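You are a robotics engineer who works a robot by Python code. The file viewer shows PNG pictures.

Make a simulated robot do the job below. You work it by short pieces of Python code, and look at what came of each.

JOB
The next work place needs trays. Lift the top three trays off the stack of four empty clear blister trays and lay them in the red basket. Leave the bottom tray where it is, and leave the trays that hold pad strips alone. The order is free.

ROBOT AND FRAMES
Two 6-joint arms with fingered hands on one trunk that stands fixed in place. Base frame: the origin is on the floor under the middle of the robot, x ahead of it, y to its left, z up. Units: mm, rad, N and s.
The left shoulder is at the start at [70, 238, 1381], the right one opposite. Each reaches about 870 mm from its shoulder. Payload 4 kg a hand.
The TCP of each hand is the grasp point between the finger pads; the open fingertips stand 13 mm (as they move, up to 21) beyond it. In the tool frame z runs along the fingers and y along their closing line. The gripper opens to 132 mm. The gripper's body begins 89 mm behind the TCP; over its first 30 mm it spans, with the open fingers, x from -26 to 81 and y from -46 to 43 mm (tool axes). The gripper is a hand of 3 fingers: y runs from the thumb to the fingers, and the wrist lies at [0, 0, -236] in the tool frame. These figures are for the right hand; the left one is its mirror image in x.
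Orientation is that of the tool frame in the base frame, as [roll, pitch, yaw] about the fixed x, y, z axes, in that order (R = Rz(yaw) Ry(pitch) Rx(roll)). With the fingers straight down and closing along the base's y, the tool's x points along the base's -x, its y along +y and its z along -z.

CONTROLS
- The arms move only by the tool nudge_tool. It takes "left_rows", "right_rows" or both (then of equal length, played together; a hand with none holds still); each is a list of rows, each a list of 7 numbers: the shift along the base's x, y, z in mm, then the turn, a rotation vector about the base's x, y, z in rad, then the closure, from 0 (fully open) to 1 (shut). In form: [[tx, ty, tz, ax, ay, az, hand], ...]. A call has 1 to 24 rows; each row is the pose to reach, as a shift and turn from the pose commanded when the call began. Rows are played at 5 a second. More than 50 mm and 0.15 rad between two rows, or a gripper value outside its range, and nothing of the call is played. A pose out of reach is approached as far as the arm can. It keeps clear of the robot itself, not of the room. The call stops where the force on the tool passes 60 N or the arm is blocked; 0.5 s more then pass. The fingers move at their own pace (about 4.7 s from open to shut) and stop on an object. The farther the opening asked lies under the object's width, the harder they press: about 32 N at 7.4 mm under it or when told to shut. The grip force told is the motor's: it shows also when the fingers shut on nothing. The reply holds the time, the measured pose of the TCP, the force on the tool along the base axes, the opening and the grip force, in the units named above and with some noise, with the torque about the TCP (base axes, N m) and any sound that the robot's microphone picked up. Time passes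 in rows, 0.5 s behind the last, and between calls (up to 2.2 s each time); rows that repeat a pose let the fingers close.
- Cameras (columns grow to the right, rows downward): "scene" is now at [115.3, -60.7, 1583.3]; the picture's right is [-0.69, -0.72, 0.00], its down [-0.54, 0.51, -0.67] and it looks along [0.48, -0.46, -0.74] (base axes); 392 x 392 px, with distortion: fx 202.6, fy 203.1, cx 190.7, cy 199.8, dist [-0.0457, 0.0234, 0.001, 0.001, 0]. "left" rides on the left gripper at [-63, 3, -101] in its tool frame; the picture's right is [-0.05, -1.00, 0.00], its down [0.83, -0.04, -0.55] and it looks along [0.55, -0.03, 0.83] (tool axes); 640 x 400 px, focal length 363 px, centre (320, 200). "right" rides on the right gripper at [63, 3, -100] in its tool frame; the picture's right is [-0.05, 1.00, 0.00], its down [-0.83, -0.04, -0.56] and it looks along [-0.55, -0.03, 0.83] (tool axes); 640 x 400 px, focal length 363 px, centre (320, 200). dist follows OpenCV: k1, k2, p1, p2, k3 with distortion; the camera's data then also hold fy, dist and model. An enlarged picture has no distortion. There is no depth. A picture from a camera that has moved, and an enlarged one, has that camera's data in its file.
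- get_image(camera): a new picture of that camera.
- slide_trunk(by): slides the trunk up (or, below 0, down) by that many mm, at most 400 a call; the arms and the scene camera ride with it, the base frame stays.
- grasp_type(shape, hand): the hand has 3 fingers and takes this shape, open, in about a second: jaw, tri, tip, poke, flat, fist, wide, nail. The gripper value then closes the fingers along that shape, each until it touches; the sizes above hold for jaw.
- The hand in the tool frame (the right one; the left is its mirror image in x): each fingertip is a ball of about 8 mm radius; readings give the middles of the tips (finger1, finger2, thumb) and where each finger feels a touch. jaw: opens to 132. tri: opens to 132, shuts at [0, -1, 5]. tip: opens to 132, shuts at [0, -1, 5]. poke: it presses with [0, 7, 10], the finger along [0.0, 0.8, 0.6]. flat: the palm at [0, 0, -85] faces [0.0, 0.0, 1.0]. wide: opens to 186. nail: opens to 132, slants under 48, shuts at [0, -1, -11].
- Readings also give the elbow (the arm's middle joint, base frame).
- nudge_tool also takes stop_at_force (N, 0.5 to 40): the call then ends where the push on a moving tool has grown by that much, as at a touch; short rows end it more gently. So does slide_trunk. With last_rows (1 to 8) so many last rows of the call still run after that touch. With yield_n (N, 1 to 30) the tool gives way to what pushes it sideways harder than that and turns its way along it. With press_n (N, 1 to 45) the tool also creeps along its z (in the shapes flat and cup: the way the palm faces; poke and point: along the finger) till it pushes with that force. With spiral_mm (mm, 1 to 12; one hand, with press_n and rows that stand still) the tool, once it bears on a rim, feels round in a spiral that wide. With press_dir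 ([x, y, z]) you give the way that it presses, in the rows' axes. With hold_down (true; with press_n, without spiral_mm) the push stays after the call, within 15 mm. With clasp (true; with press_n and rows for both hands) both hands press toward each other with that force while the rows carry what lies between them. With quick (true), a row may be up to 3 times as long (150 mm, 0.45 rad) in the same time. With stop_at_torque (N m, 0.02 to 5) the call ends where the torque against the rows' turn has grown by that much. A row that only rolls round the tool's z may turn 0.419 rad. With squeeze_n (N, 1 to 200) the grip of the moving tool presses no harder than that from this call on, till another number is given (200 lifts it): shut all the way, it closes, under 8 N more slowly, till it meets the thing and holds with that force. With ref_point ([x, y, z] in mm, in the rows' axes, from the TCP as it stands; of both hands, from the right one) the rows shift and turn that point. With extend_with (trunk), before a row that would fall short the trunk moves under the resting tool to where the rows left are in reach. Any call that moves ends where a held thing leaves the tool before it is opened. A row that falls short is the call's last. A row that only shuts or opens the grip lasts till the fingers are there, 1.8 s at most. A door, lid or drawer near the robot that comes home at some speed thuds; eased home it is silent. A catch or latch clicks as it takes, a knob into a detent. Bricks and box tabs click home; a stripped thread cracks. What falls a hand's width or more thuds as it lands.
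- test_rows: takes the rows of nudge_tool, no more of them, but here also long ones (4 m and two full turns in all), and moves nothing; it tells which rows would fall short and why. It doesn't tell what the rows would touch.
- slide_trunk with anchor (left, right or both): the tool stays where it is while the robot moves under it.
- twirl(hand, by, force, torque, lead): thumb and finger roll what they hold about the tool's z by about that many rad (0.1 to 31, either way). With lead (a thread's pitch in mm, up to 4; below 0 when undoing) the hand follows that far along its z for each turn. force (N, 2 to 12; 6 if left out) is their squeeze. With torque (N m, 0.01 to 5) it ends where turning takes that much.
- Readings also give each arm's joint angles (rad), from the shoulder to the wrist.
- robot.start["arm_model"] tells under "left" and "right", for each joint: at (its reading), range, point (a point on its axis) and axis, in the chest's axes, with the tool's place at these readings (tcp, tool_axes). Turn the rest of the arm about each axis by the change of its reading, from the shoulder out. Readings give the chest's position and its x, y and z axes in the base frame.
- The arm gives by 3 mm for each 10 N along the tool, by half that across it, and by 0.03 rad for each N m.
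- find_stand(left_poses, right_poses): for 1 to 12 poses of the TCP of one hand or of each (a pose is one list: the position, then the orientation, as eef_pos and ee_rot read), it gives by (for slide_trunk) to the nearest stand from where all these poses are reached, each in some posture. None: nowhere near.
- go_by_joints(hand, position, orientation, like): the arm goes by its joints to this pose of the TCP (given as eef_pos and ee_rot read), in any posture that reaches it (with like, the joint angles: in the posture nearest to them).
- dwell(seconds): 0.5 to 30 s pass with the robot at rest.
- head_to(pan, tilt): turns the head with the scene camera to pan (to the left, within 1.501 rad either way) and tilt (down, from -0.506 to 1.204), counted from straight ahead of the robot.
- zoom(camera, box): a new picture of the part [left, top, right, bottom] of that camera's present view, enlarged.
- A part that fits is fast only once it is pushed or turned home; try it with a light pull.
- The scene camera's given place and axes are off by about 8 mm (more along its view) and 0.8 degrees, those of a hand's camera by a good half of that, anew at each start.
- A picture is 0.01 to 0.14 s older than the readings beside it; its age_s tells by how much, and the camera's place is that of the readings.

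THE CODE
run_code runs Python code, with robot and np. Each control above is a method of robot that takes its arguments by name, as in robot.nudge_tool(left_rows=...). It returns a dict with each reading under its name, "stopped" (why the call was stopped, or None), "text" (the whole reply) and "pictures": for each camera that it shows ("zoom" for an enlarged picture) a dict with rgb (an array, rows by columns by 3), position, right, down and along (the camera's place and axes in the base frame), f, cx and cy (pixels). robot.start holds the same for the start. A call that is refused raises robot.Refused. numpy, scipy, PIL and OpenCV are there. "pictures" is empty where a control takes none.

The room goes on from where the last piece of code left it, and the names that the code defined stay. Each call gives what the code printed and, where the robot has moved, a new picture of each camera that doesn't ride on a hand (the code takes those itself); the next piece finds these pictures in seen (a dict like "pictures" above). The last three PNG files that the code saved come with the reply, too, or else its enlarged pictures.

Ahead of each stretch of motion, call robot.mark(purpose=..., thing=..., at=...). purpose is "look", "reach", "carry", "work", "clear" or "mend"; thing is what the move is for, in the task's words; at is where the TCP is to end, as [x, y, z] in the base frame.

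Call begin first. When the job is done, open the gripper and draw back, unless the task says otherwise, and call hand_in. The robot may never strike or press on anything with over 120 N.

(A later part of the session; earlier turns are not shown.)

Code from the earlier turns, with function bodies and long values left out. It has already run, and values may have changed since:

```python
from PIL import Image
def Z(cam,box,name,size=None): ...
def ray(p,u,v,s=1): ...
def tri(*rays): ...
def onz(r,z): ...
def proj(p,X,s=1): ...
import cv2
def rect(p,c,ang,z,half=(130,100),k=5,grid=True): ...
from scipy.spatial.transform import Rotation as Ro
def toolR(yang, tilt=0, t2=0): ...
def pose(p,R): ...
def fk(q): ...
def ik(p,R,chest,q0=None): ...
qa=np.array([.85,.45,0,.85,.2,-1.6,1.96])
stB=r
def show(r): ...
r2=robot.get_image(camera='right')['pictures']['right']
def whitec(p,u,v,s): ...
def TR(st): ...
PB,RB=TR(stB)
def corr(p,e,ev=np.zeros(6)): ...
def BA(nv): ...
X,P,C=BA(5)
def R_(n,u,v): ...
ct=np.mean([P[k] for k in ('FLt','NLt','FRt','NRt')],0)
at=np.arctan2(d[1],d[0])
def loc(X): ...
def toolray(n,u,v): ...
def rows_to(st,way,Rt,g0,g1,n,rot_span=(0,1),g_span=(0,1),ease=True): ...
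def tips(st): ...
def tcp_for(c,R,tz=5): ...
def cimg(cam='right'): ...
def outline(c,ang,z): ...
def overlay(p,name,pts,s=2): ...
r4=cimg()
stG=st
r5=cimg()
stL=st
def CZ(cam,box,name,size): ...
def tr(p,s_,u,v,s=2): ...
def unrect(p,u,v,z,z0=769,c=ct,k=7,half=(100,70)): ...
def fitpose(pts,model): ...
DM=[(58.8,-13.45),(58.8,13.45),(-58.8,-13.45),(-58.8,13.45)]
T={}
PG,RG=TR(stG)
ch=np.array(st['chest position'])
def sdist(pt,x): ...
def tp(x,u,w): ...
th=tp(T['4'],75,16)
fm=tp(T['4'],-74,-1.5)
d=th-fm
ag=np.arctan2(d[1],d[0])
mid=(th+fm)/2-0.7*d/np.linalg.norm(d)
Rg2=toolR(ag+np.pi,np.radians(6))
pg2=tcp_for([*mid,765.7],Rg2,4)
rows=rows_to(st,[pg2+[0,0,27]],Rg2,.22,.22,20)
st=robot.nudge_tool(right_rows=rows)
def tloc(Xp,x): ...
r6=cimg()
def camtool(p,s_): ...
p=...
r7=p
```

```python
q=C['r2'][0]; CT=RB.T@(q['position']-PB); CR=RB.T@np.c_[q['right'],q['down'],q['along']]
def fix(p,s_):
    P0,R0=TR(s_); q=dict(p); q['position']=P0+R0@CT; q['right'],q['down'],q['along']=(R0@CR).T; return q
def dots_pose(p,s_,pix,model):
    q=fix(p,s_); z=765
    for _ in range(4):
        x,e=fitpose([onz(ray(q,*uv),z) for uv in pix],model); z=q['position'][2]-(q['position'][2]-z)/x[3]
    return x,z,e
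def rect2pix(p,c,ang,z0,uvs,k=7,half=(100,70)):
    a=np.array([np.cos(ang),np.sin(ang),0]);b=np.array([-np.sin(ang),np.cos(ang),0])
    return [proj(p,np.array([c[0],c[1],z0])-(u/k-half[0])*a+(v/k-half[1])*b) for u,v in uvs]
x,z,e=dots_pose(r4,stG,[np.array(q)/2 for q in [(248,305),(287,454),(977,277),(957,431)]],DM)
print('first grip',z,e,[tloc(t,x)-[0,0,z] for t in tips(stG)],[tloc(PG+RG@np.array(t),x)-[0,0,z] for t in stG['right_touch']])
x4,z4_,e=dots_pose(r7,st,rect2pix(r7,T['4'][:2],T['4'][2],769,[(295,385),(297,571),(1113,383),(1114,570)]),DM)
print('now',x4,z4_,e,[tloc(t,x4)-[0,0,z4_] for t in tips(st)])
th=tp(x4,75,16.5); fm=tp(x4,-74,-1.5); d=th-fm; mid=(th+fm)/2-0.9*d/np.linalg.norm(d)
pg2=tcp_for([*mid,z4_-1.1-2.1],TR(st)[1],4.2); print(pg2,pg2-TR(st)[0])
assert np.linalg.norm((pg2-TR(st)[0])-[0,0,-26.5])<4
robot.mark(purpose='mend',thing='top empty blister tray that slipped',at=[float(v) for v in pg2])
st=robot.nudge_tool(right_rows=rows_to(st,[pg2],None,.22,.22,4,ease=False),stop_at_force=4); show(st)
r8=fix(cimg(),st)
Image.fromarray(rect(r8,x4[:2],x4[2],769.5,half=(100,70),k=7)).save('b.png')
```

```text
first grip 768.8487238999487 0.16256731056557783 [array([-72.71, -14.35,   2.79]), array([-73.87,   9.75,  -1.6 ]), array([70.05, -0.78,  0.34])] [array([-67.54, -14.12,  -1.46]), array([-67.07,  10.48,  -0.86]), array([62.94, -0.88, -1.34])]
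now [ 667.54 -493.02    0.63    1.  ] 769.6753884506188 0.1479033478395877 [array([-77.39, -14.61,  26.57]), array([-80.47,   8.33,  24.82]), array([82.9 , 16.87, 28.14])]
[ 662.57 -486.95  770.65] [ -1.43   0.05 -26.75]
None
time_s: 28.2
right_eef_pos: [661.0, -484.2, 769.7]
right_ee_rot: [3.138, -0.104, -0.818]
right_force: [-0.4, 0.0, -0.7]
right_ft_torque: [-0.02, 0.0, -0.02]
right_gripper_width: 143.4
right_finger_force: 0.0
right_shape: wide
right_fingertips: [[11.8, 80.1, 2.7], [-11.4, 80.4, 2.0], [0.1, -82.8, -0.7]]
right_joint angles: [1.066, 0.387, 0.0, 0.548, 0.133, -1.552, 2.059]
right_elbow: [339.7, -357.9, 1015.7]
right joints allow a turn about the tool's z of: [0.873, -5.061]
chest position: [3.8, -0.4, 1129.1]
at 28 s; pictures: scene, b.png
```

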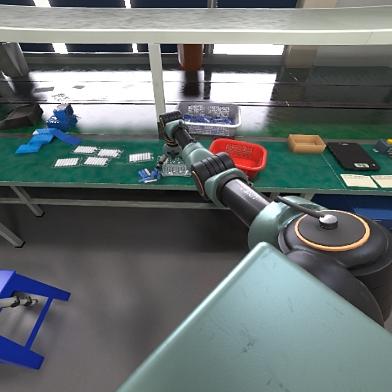

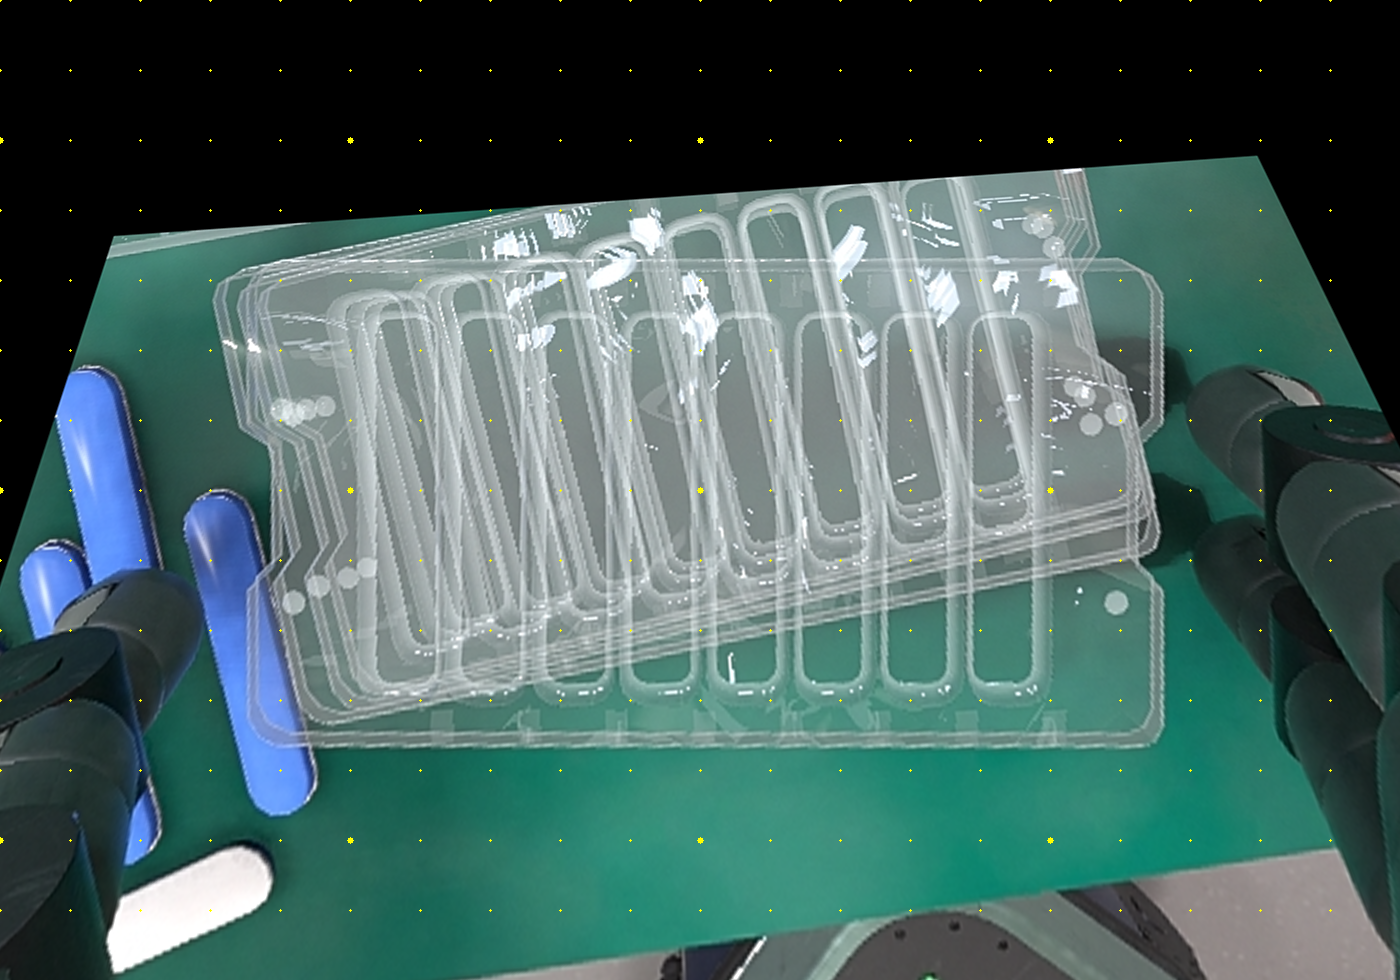

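```python
x4b,z4b,e=dots_pose(r8,st,rect2pix(r8,x4[:2],x4[2],769.5,[(292,415),(294,602),(1115,414),(1116,602)]),DM)
tl=[tloc(t,x4b)-[0,0,z4b-1.1] for t in tips(st)]; print(z4b,e,tl)
assert -2<tl[0][2]<1.6
st=robot.nudge_tool(right_rows=[[0,0,0,0,0,0,1]],squeeze_n=4); show(st)
print([tloc(t,x4b)-[0,0,z4b-1.1] for t in tips(st)])
r9=fix(cimg(),st)
Image.fromarray(rect(r9,x4[:2],x4[2],769.5,half=(100,70),k=7)).save('b.png')
s8=Z('scene',[152,145,202,195],'s8.png',3)
```

```text
769.391850232573 0.15216429425868228 [array([-77.56, -13.15,   0.23]), array([-80.62,   9.8 ,  -1.48]), array([82.76, 18.17,  1.82])]
None
time_s: 29.5
right_eef_pos: [662.1, -484.8, 770.8]
right_ee_rot: [3.14, -0.106, -0.818]
right_force: [0.1, 0.6, 0.7]
right_mean force: [-0.23, -0.11, 0.4]
right_ft_torque: [0.04, -0.01, 0.03]
right_gripper_width: 128.9
right_finger_force: 3.7
right_shape: wide
right_fingertips: [[11.9, 71.6, 4.3], [-12.0, 69.3, 5.7], [0.0, -77.9, 2.6]]
right_touch: [[11.6, 65.6, 3.6], [-11.1, 62.1, 3.1], [-1.2, -70.5, 2.6]]
right_joint angles: [1.066, 0.387, 0.0, 0.55, 0.134, -1.552, 2.059]
right_elbow: [345.7, -359.8, 1012.7]
right joints allow a turn about the tool's z of: [0.873, -5.061]
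chest position: [3.6, -0.3, 1129.1]
[array([-68.55, -13.55,  -0.4 ]), array([-69.09,  10.17,  -4.32]), array([78.45, 16.22, -0.2 ])]
at 30 s; pictures: scene, b.png, s8.png
```

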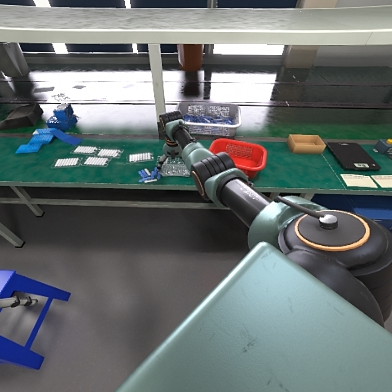

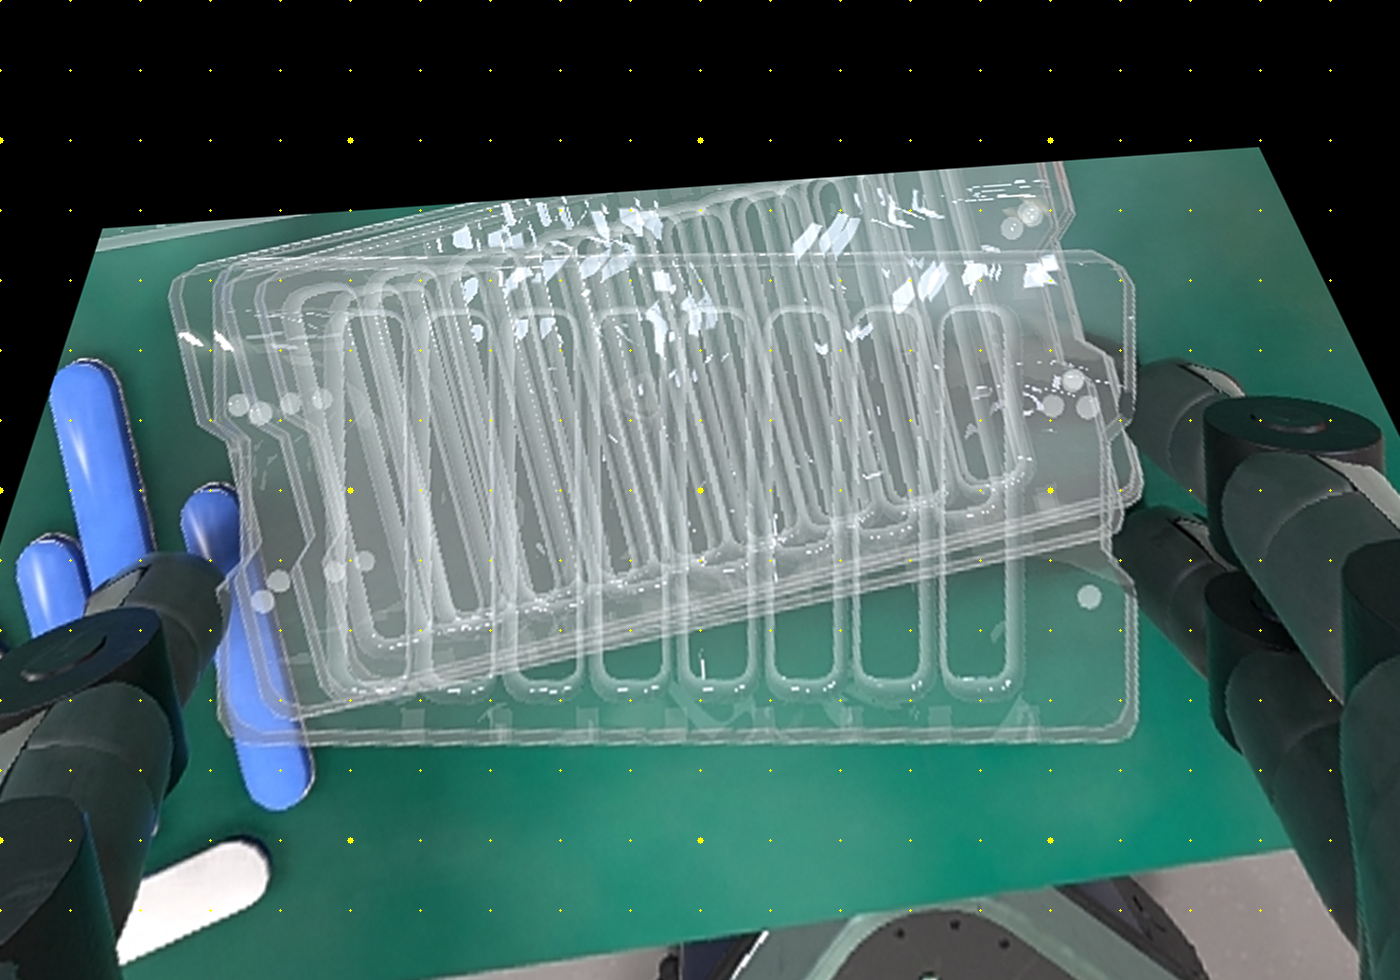

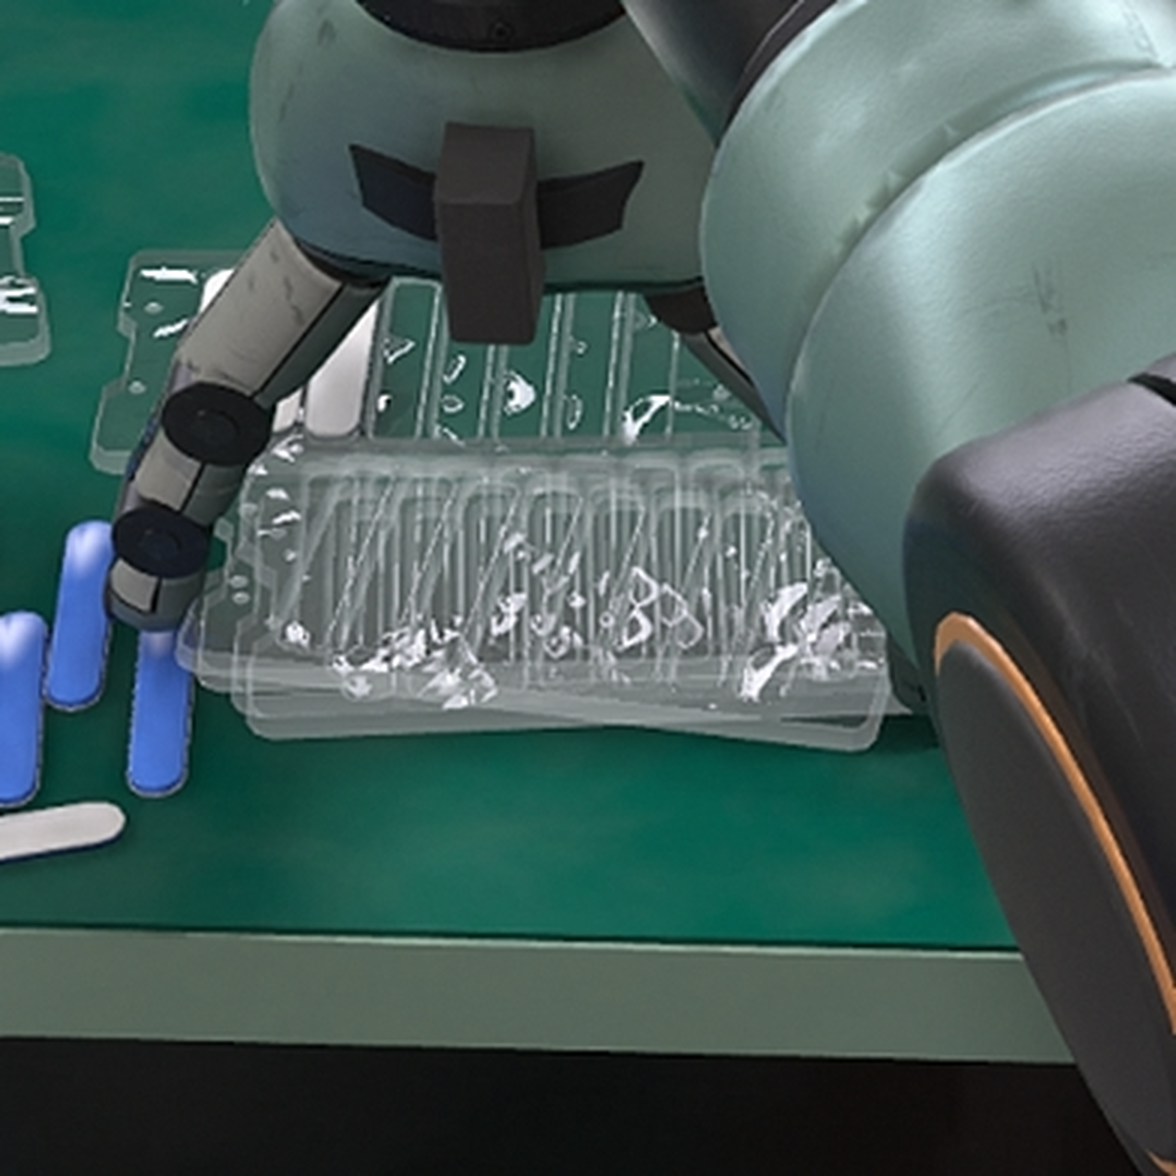

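```python
stG2=st
robot.mark(purpose='carry',thing='top empty blister tray',at=[515,-717,768])
st=robot.nudge_tool(right_rows=[[0,0,z,0,0,0,1] for z in (2,6,12,21,33)]); show(st)
r10=fix(cimg(),st); overlay(r10,'a.png',[P[k] for k in ('NLb','FLb','NRb')])
s9=Z('scene',[152,145,202,195],'s9.png',3)
```

```text
None
time_s: 31.1
right_eef_pos: [660.9, -486.2, 803.5]
right_ee_rot: [3.14, -0.106, -0.818]
right_force: [0.5, 0.4, -0.1]
right_ft_torque: [0.0, 0.0, 0.02]
right_gripper_width: 128.7
right_finger_force: 4.3
right_shape: wide
right_fingertips: [[11.7, 72.7, 4.5], [-12.0, 69.3, 5.7], [0.0, -77.9, 2.6]]
right_touch: [[12.5, 65.9, 3.9], [-11.0, 64.0, 3.4], [-0.7, -70.0, 2.9]]
right_joint angles: [1.068, 0.401, 0.0, 0.649, 0.14, -1.653, 2.061]
right_elbow: [343.4, -362.1, 1016.0]
right joints allow a turn about the tool's z of: [0.873, -5.061]
chest position: [3.7, -0.3, 1129.1]
at 31 s; pictures: scene, a.png, s9.png
```

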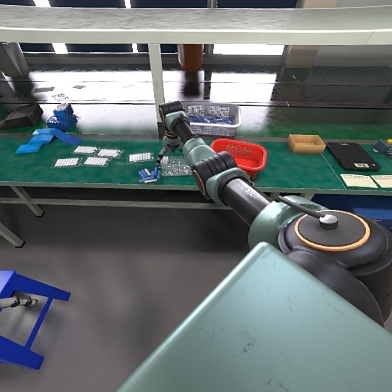

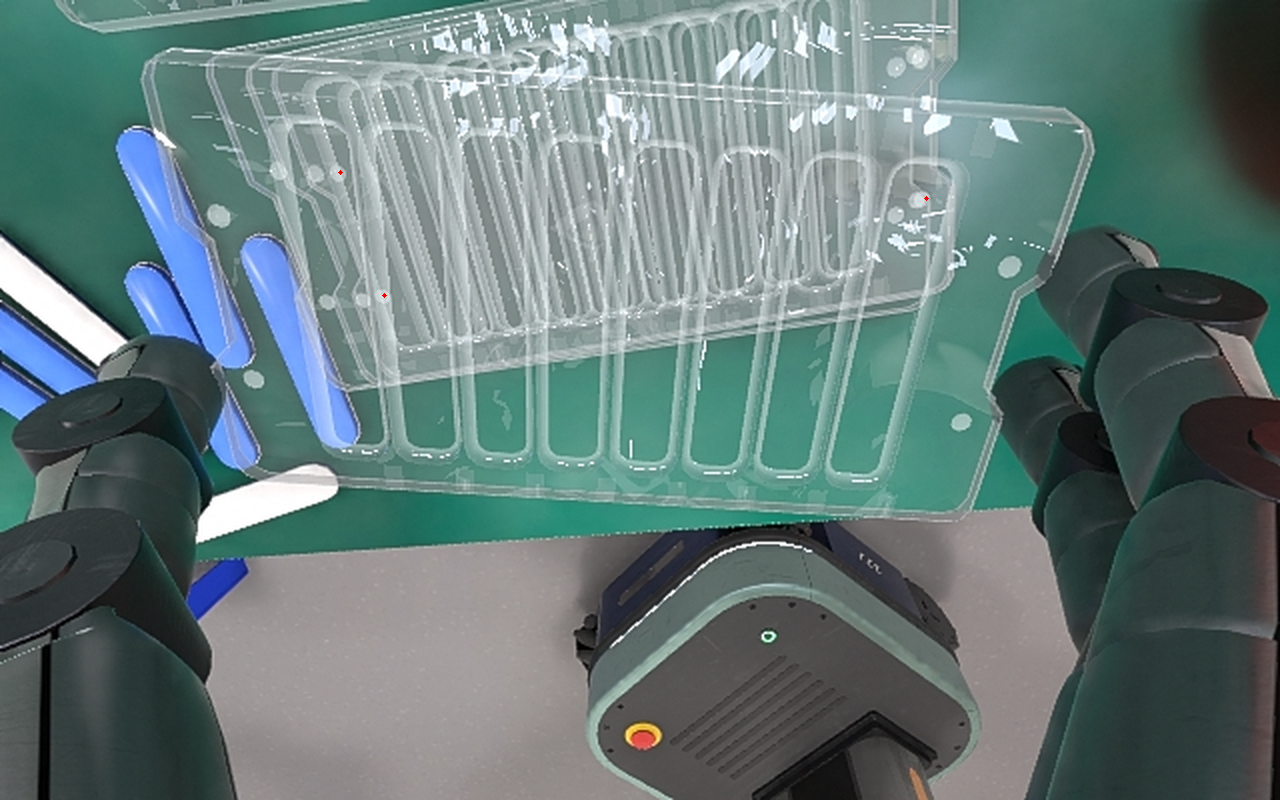

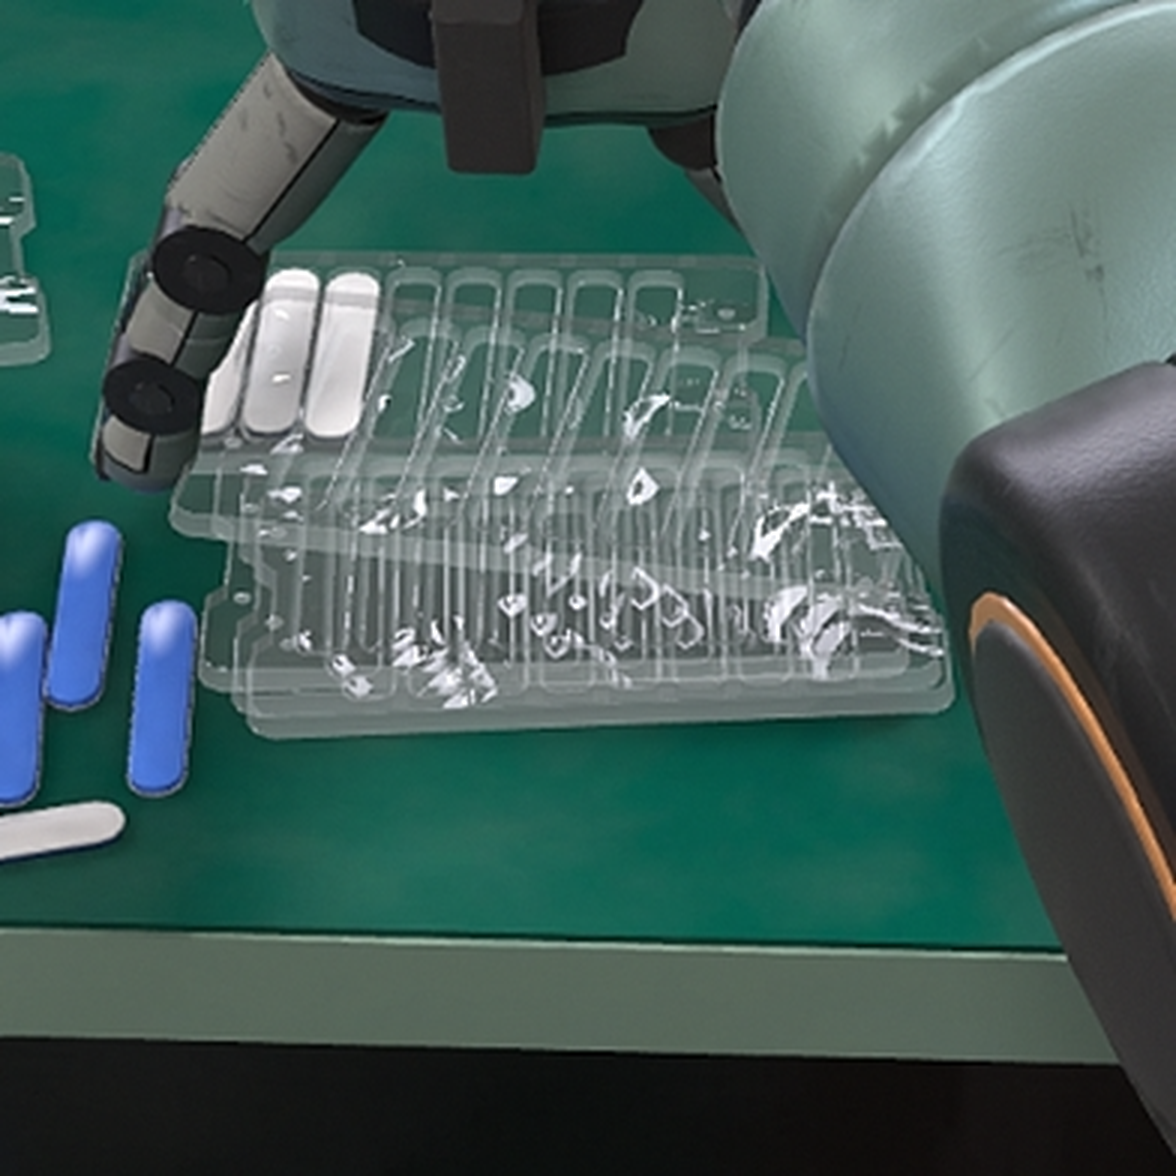

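```python
xh,zh,e=dots_pose(r10,st,[np.array(q)/2 for q in [(219,216),(254,379),(1010,266),(961,422)]],DM)
P0,R0=TR(st); print(xh,np.degrees(xh[2]),zh,e)
ab=np.radians(27.5); Ab=np.array([np.cos(ab),np.sin(ab),0]);Bb=np.array([-np.sin(ab),np.cos(ab),0])
cbk=np.array([515.9,-717.6,0])
Rz=Ro.from_rotvec([0,0,ab-xh[2]]).as_matrix(); Rp=Rz@R0
off=Rz@(np.r_[xh[:2],zh]-P0); print(off)
pp=cbk+10*Bb-off*[1,1,0]; pp[2]=768
print(pp,ik(pp,Rp,ch,qa)[:2])
over=pp*[1,1,0]+[0,0,835]
way=[P0+(over-P0)*[.08,.08,0]+[0,0,45],P0+(over-P0)*[.28,.28,0]+[0,0,68],P0+(over-P0)*[.85,.85,0]+[0,0,62],over]
rows=rows_to(st,way,Rp,1,1,15)
print(np.array(rows)[:,:3]+P0)
print(robot.test_rows(right_rows=rows+[list(pp-P0)+rows[-1][3:]])['text'])
```

```text
[ 667.9  -491.11    0.64    1.  ] 36.55372269147438 802.4496936532884 0.2575949279896008
[ 6.14 -5.95 -1.05]
[ 505.14 -702.78  768.  ] (array([ 0.85,  0.84,  0.  ,  0.6 ,  0.48, -1.53,  1.88]), np.float64(6.180506121307456e-13))
[[ 660.46 -486.81  807.33]
 [ 658.72 -489.23  818.22]
 [ 654.75 -494.75  833.9 ]
 [ 647.9  -504.27  849.36]
 [ 635.17 -521.98  863.46]
 [ 617.66 -546.33  871.5 ]
 [ 599.33 -571.81  871.29]
 [ 579.66 -599.16  870.58]
 [ 560.4  -625.95  869.33]
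 [ 543.14 -649.94  867.61]
 [ 529.03 -669.56  865.59]
 [ 518.45 -684.28  857.4 ]
 [ 511.04 -694.57  845.51]
 [ 506.62 -700.73  837.58]
 [ 505.14 -702.78  835.  ]]
every row is in reach
right fingertips at the last pose, as now bent (base frame): [[452.0, -754.0, 764.0], [441.0, -733.0, 762.0], [570.0, -660.0, 765.0]]
at 31 s; pictures: scene
```

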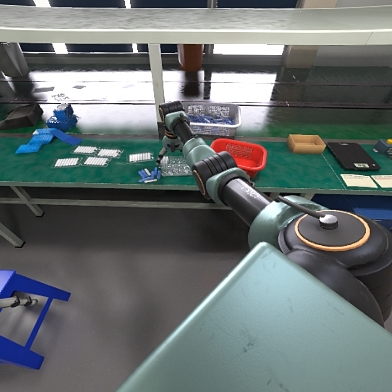

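```python
robot.mark(purpose='carry',thing='top empty blister tray',at=[float(v) for v in pp])
st=robot.nudge_tool(right_rows=rows); show(st)
r11=fix(cimg(),st)
fl=[cbk+u*Ab+v*Bb+[0,0,752] for u,v in [(95.5,0),(-95.5,0),(95.5,30),(-95.5,30),(95.5,-30),(-95.5,-30),(0,66.5),(50,66.5),(-50,66.5)]]
overlay(r11,'a.png',fl)
s10=Z('scene',[150,120,280,200],'s10.png',3)
s11=CZ('scene',[158,150,198,190],'s11.png',3)
```

```text
None
time_s: 34.6
right_eef_pos: [504.8, -704.0, 832.6]
right_ee_rot: [-3.138, -0.106, -0.974]
right_force: [-0.6, -0.4, -0.4]
right_ft_torque: [0.0, 0.02, 0.02]
right_gripper_width: 129.1
right_finger_force: 4.1
right_shape: wide
right_fingertips: [[11.6, 73.0, 4.7], [-12.4, 70.2, 5.1], [0.0, -77.9, 2.6]]
right_touch: [[11.4, 65.7, 4.1], [-10.7, 63.4, 3.1], [-0.7, -71.3, 3.5]]
right_joint angles: [0.867, 0.894, 0.0, 0.761, 0.513, -1.702, 1.92]
right_elbow: [240.8, -489.1, 1026.6]
right joints allow a turn about the tool's z of: [1.047, -4.887]
chest position: [3.4, -2.4, 1129.1]
at 35 s; pictures: scene, a.png, s10.png, s11.png
```

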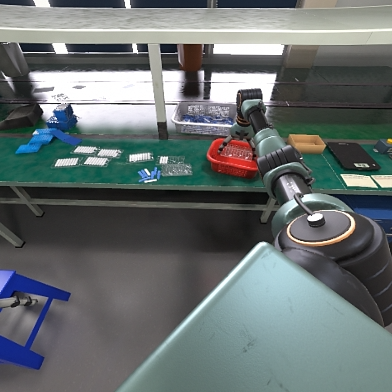

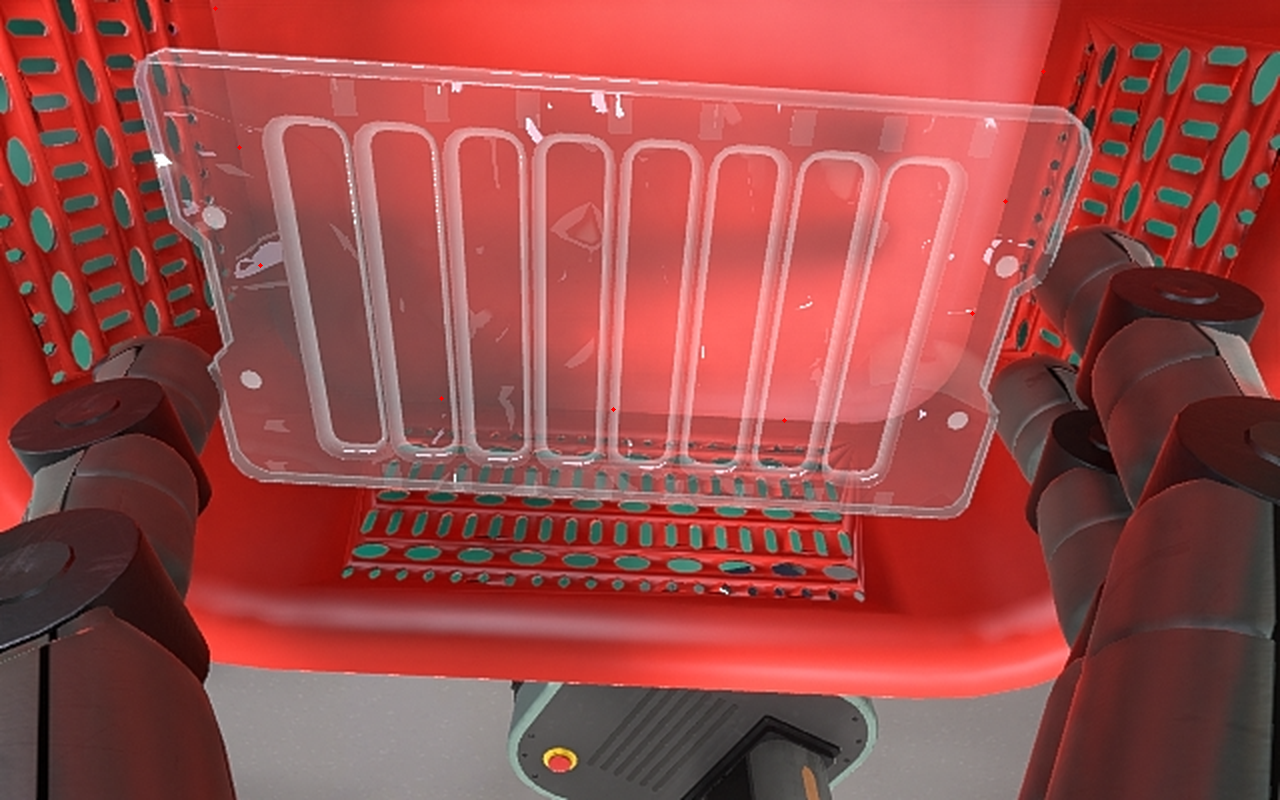

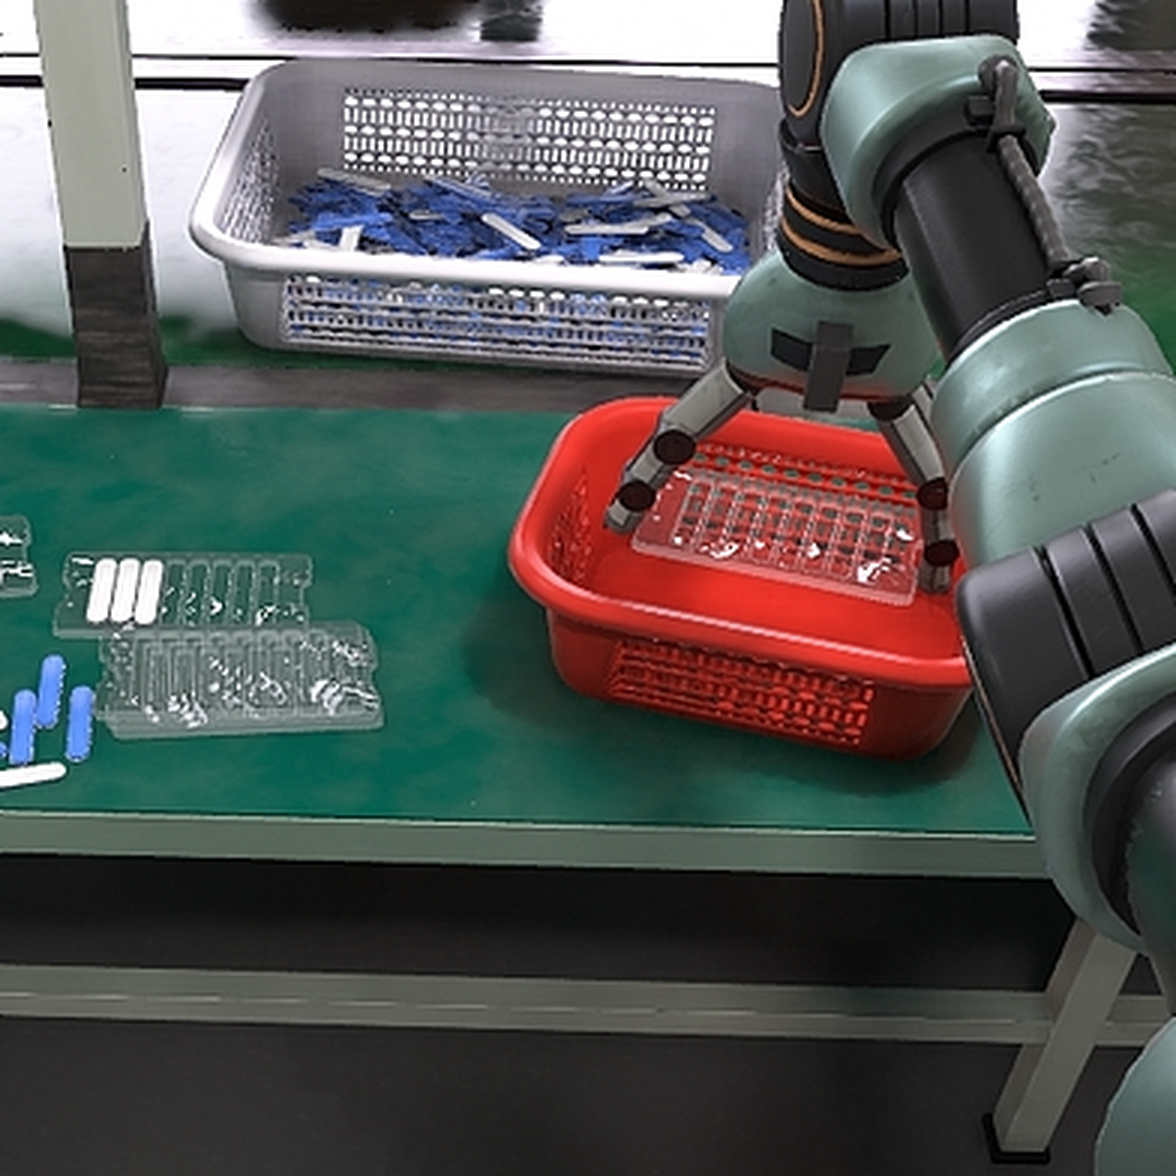

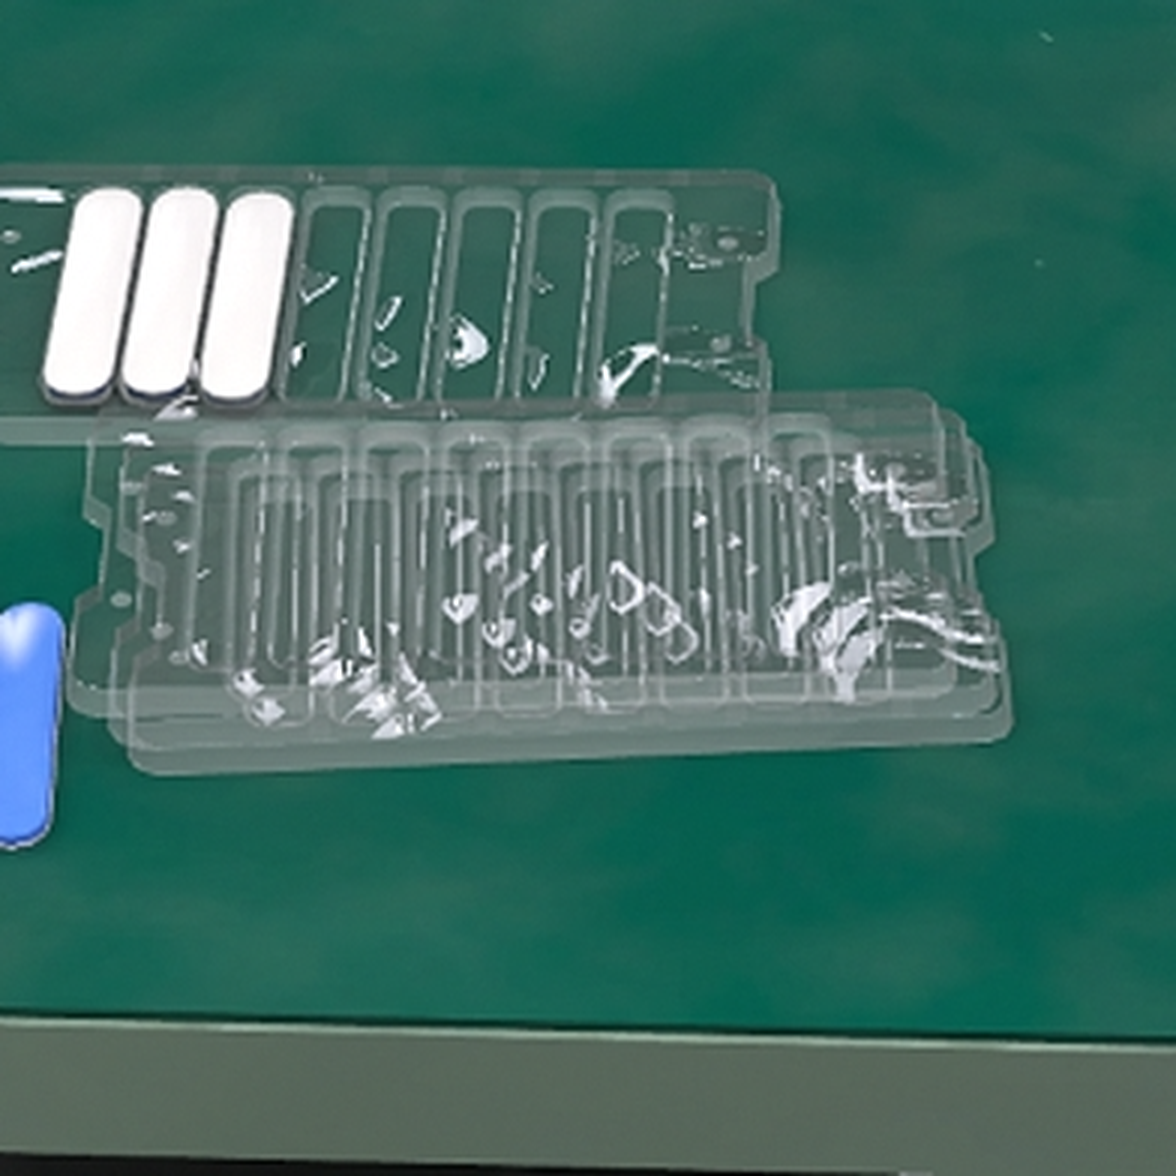

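```python
P0,R0=TR(st)
tgt=np.array([P0[0],P0[1],768.0])
robot.mark(purpose='carry',thing='top empty blister tray',at=[float(v) for v in tgt])
st=robot.nudge_tool(right_rows=rows_to(st,[tgt],None,1,1,8),stop_at_force=3); show(st)
print(tips(st))
r12=fix(cimg(),st); overlay(r12,'a.png',fl)
Image.fromarray(rect(r10,ct,at,763,half=(100,70),k=7)).save('b.png')
```

```text
None
time_s: 37.8
right_eef_pos: [503.9, -702.8, 771.2]
right_ee_rot: [-3.138, -0.106, -0.974]
right_force: [-0.2, 0.0, -0.4]
right_ft_torque: [0.0, 0.02, 0.0]
right_gripper_width: 129.1
right_finger_force: 4.4
right_shape: wide
right_fingertips: [[11.6, 73.0, 4.7], [-12.4, 70.2, 5.1], [0.0, -77.9, 2.6]]
right_touch: [[12.3, 66.0, 3.5], [-11.3, 63.1, 2.6], [-1.0, -70.8, 2.8]]
right_joint angles: [0.82, 0.852, 0.0, 0.644, 0.51, -1.546, 1.897]
right_elbow: [245.4, -479.0, 1007.3]
right joints allow a turn about the tool's z of: [1.047, -4.887]
chest position: [3.3, -2.5, 1129.1]
[[ 450.31 -753.79  767.49]
 [ 439.24 -732.51  764.57]
 [ 568.48 -659.22  768.89]]
at 38 s; pictures: scene, a.png, b.png
```

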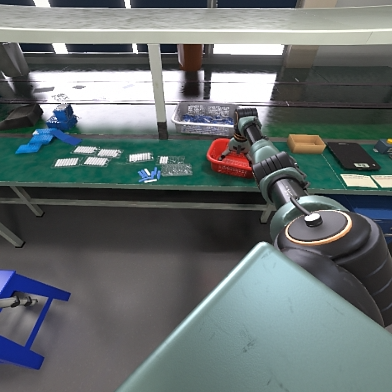

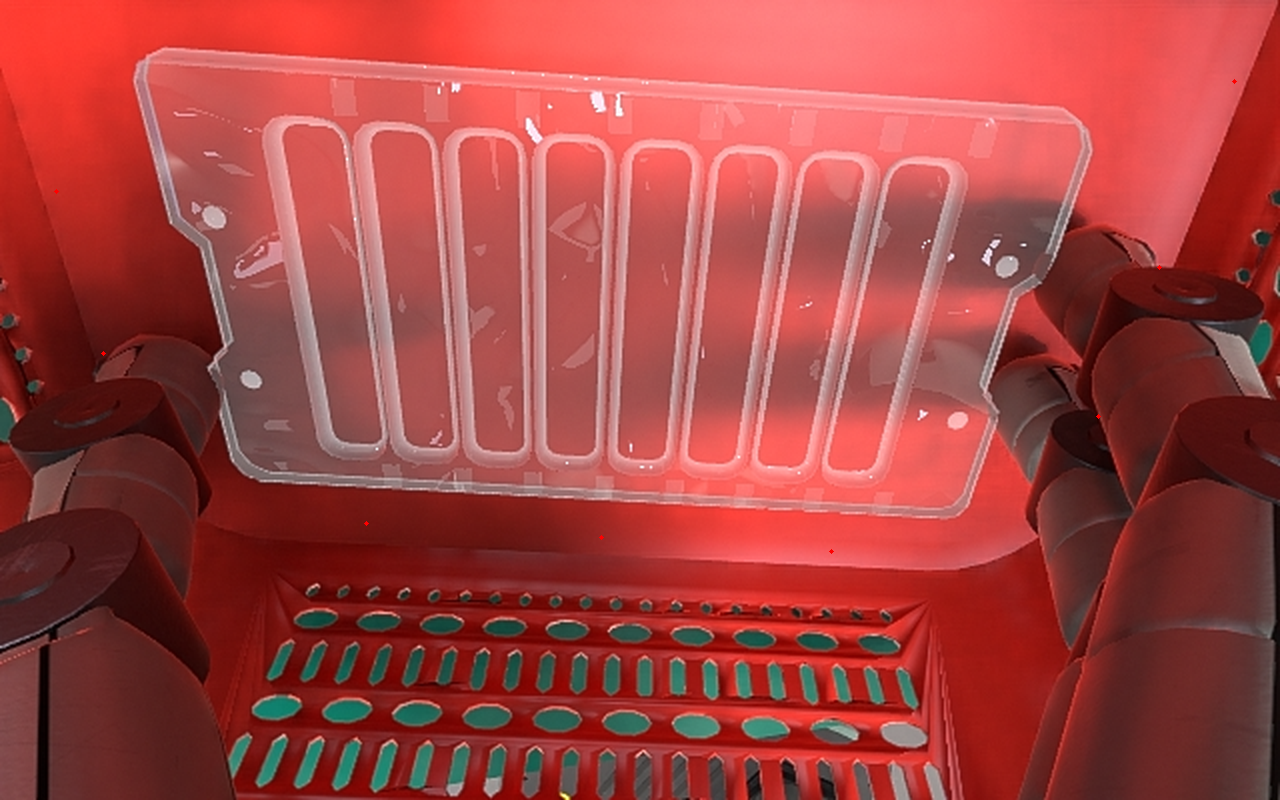

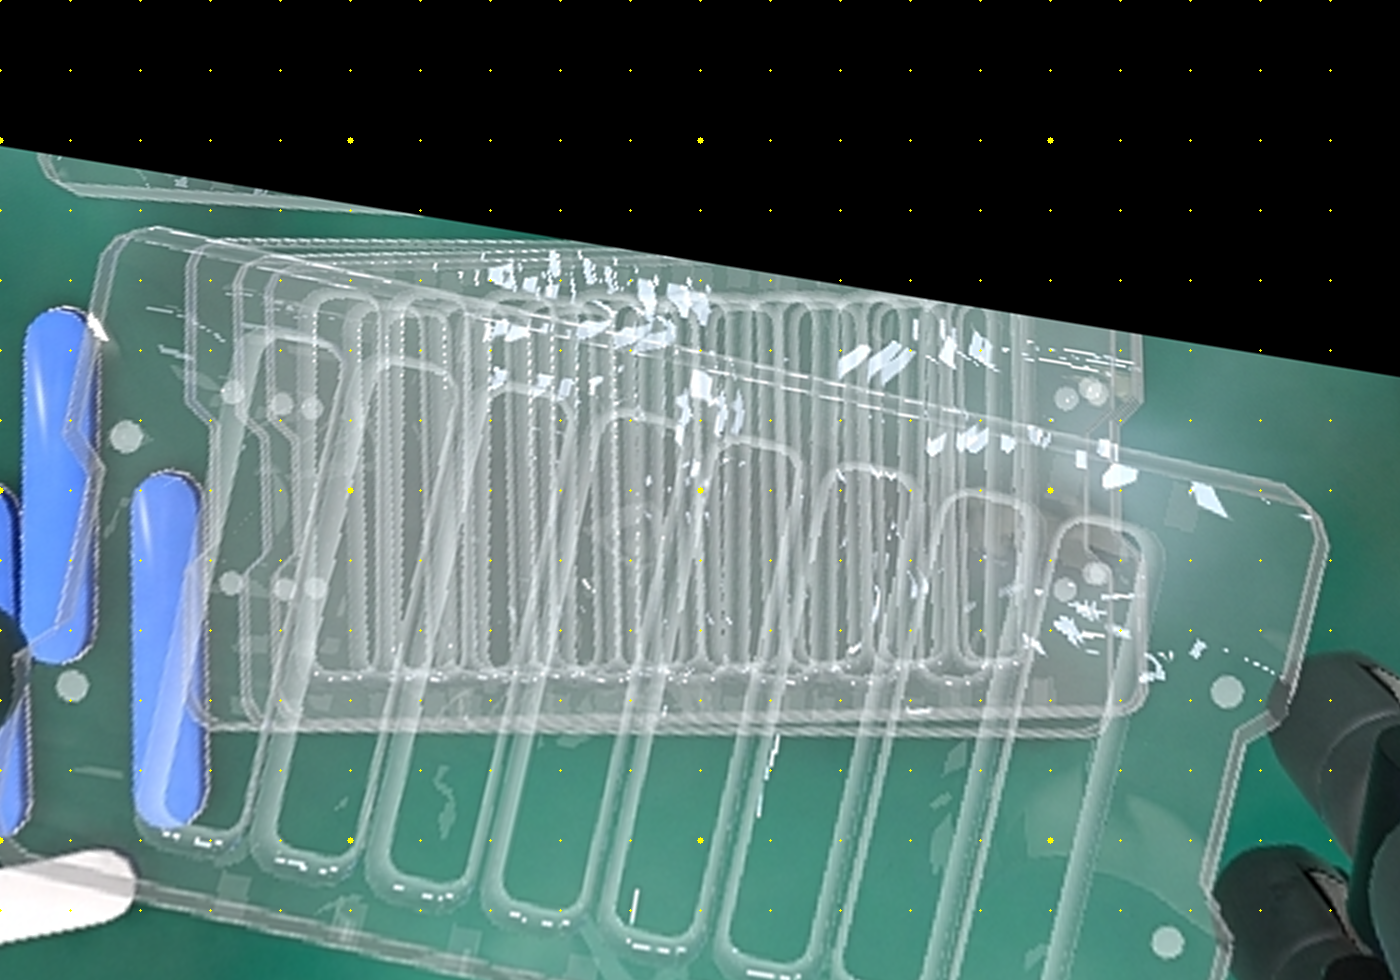

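```python
P0,R0=TR(st)
robot.mark(purpose='clear',thing='top empty blister tray',at=[float(v) for v in P0+[0,0,-2]])
st=robot.nudge_tool(right_rows=[[0,0,-2,0,0,0,1],[0,0,-2,0,0,0,.225]]); show(st)
r13=fix(cimg(),st); overlay(r13,'a.png',[])
for nm,uv in [('3',[(233,391),(232,583),(1066,399),(1064,589)]),('2',[(281,404),(283,589),(1094,389),(1098,574)]),('1',[(312,408),(315,587),(1091,390),(1094,573)])]:
    x,z,e=dots_pose(r10,stG2|{'right_eef_pos':[660.9,-486.2,803.5]},rect2pix(r10,ct,at,763,uv),DM);T[nm]=x; print(nm,loc(np.r_[x[:2],z]),np.degrees(x[2]),e)
```

```text
None
time_s: 39.5
right_eef_pos: [504.8, -702.4, 767.8]
right_ee_rot: [-3.138, -0.106, -0.974]
right_force: [0.2, -0.3, -0.1]
right_ft_torque: [0.01, 0.0, 0.0]
right_gripper_width: 139.7
right_finger_force: 0.1
right_shape: wide
right_fingertips: [[12.3, 79.5, 2.1], [-12.4, 79.9, 2.8], [0.6, -80.6, 1.4]]
right_joint angles: [0.817, 0.85, 0.0, 0.642, 0.511, -1.543, 1.897]
right_elbow: [246.0, -477.9, 1005.1]
right joints allow a turn about the tool's z of: [1.047, -4.887]
chest position: [3.4, -2.4, 1129.1]
3 [  7.15  -0.24 764.66] 49.14078060628102 0.11485698749868334
2 [  1.68   0.17 761.32] 50.670390585551196 0.13551371249127442
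1 [ -0.03   1.44 754.84] 50.78613275211243 0.29227195843498066
at 40 s; pictures: scene, a.png
```

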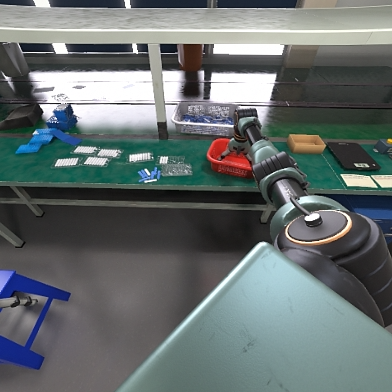

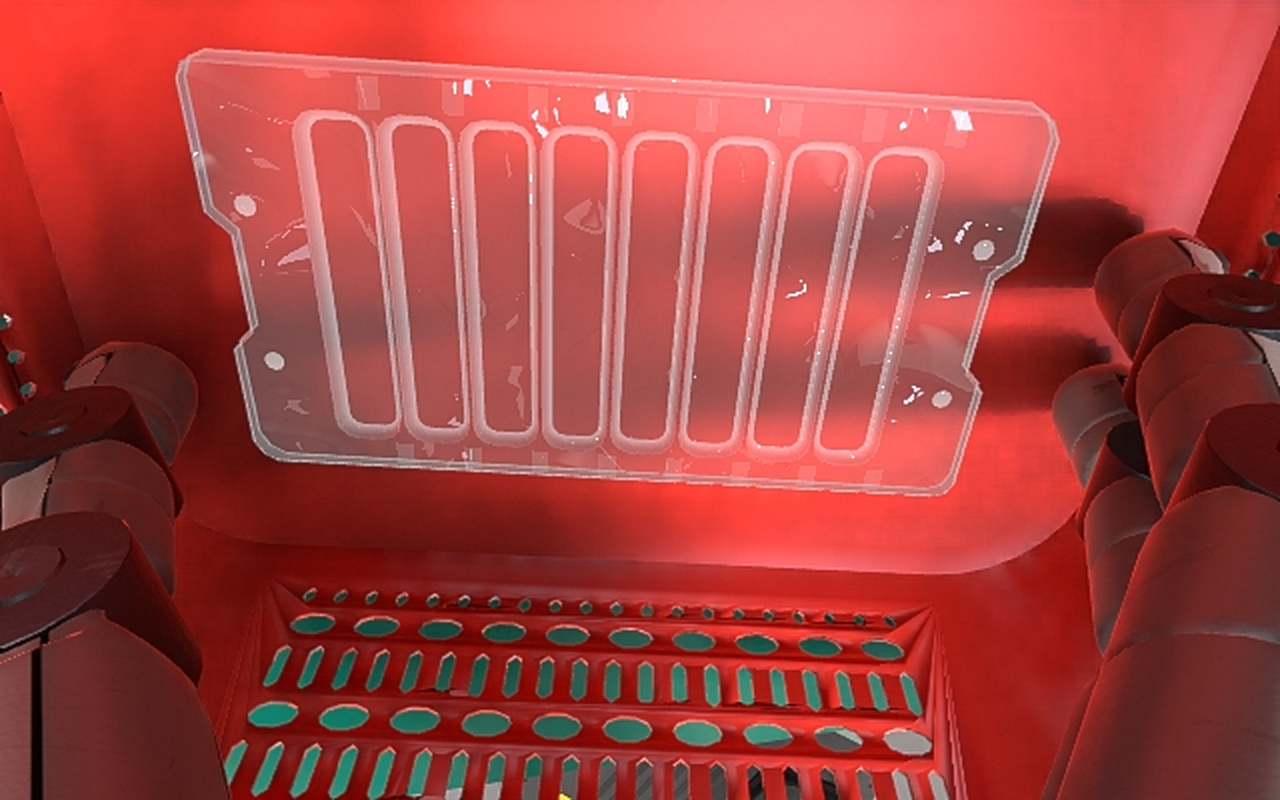

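```python
xb1,zb1,e=dots_pose(r13,st,[np.array(q)/2 for q in [(245,205),(274,361),(984,250),(941,398)]],DM); print('in basket',xb1,np.degrees(xb1[2]),zb1,e)
def plan_grip(x,zedge,lean,du=0,wt=17.5,wf=11.5,dth=-1.7,dmid=-1.5):
    th=tp(x,75+du,wt); fm=tp(x,-72.3+du,wf); d=th-fm; ag=np.arctan2(d[1],d[0]); d=d/np.linalg.norm(d)
    R=toolR(ag+np.pi,np.radians(lean))
    tht=np.array([0,-76.6,3.0]); fmt=np.array([0,70.6,5.1])
    out=np.array([d[1],-d[0],0])
    want=dth-dmid; have=(R@(tht-fmt))[2]
    for sgn in (1,-1):
        R2=Ro.from_rotvec(out*sgn*(want-have)/147).as_matrix()@R
        if abs((R2@(tht-fmt))[2]-want)<.1: break
    p=np.r_[(th+fm)/2,zedge+(dth+dmid)/2]-R2@((tht+fmt)/2)
    return p,R2
for lean in (4,5,6,7):
    p,R=plan_grip(T['3'],764.0,lean,du=-5.3); print(lean,p,ik(p,R,ch,qa)[:2])
pg3,Rg3=plan_grip(T['3'],764.0,6,du=-5.3)
P0,R0=TR(st); pre=pg3+[0,0,20]
way=[P0+[0,0,55],P0+(pre-P0)*[.1,.1,0]+[0,0,90],P0+(pre-P0)*[.3,.3,0]+[0,0,101],P0+(pre-P0)*[.75,.75,0]+[0,0,101],P0+(pre-P0)*[.93,.93,0]+[0,0,80],pre]
rows=rows_to(st,way,Rg3,.225,.18,18,rot_span=(.15,.9),g_span=(.45,.7))
print(np.array(rows)[:,:3]+P0)
print(robot.test_rows(right_rows=rows+[list(pg3-P0)+rows[-1][3:]])['text'])
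```

```text
in basket [ 511.47 -707.95    0.49    1.  ] 27.99866760877292 758.4590488212116 0.15878412638369355
4 [ 665.1  -492.66  766.49] (array([ 1.25,  0.39,  0.  ,  0.19,  0.08, -1.39,  1.87]), np.float64(4.882879227141187))
5 [ 665.04 -492.62  766.48] (array([ 1.25,  0.39,  0.  ,  0.19,  0.08, -1.38,  1.87]), np.float64(1.7975047279556755))
6 [ 664.99 -492.58  766.47] (array([ 1.17,  0.39,  0.  ,  0.33,  0.1 , -1.44,  1.88]), np.float64(9.053973876867905e-13))
7 [ 664.93 -492.53  766.47] (array([ 1.11,  0.39,  0.  ,  0.45,  0.12, -1.48,  1.89]), np.float64(5.982800537955237e-13))
[[ 504.8  -702.4   771.06]
 [ 504.8  -702.4   780.53]
 [ 504.8  -702.4   795.32]
 [ 504.8  -702.4   814.05]
 [ 507.36 -699.04  836.16]
 [ 519.93 -682.58  857.08]
 [ 536.89 -660.36  865.91]
 [ 557.29 -633.65  868.8 ]
 [ 577.9  -606.65  868.8 ]
 [ 598.62 -579.51  868.8 ]
 [ 618.24 -553.81  868.8 ]
 [ 636.97 -529.27  864.86]
 [ 652.11 -509.45  850.73]
 [ 658.63 -500.91  834.79]
 [ 662.65 -495.64  816.62]
 [ 664.48 -493.25  800.74]
 [ 664.96 -492.62  790.16]
 [ 664.99 -492.58  786.47]]
every row is in reach
right fingertips at the last pose, as now bent (base frame): [[625.0, -563.0, 768.0], [606.0, -548.0, 765.0], [716.0, -430.0, 764.0]]
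at 40 s; pictures: scene
```

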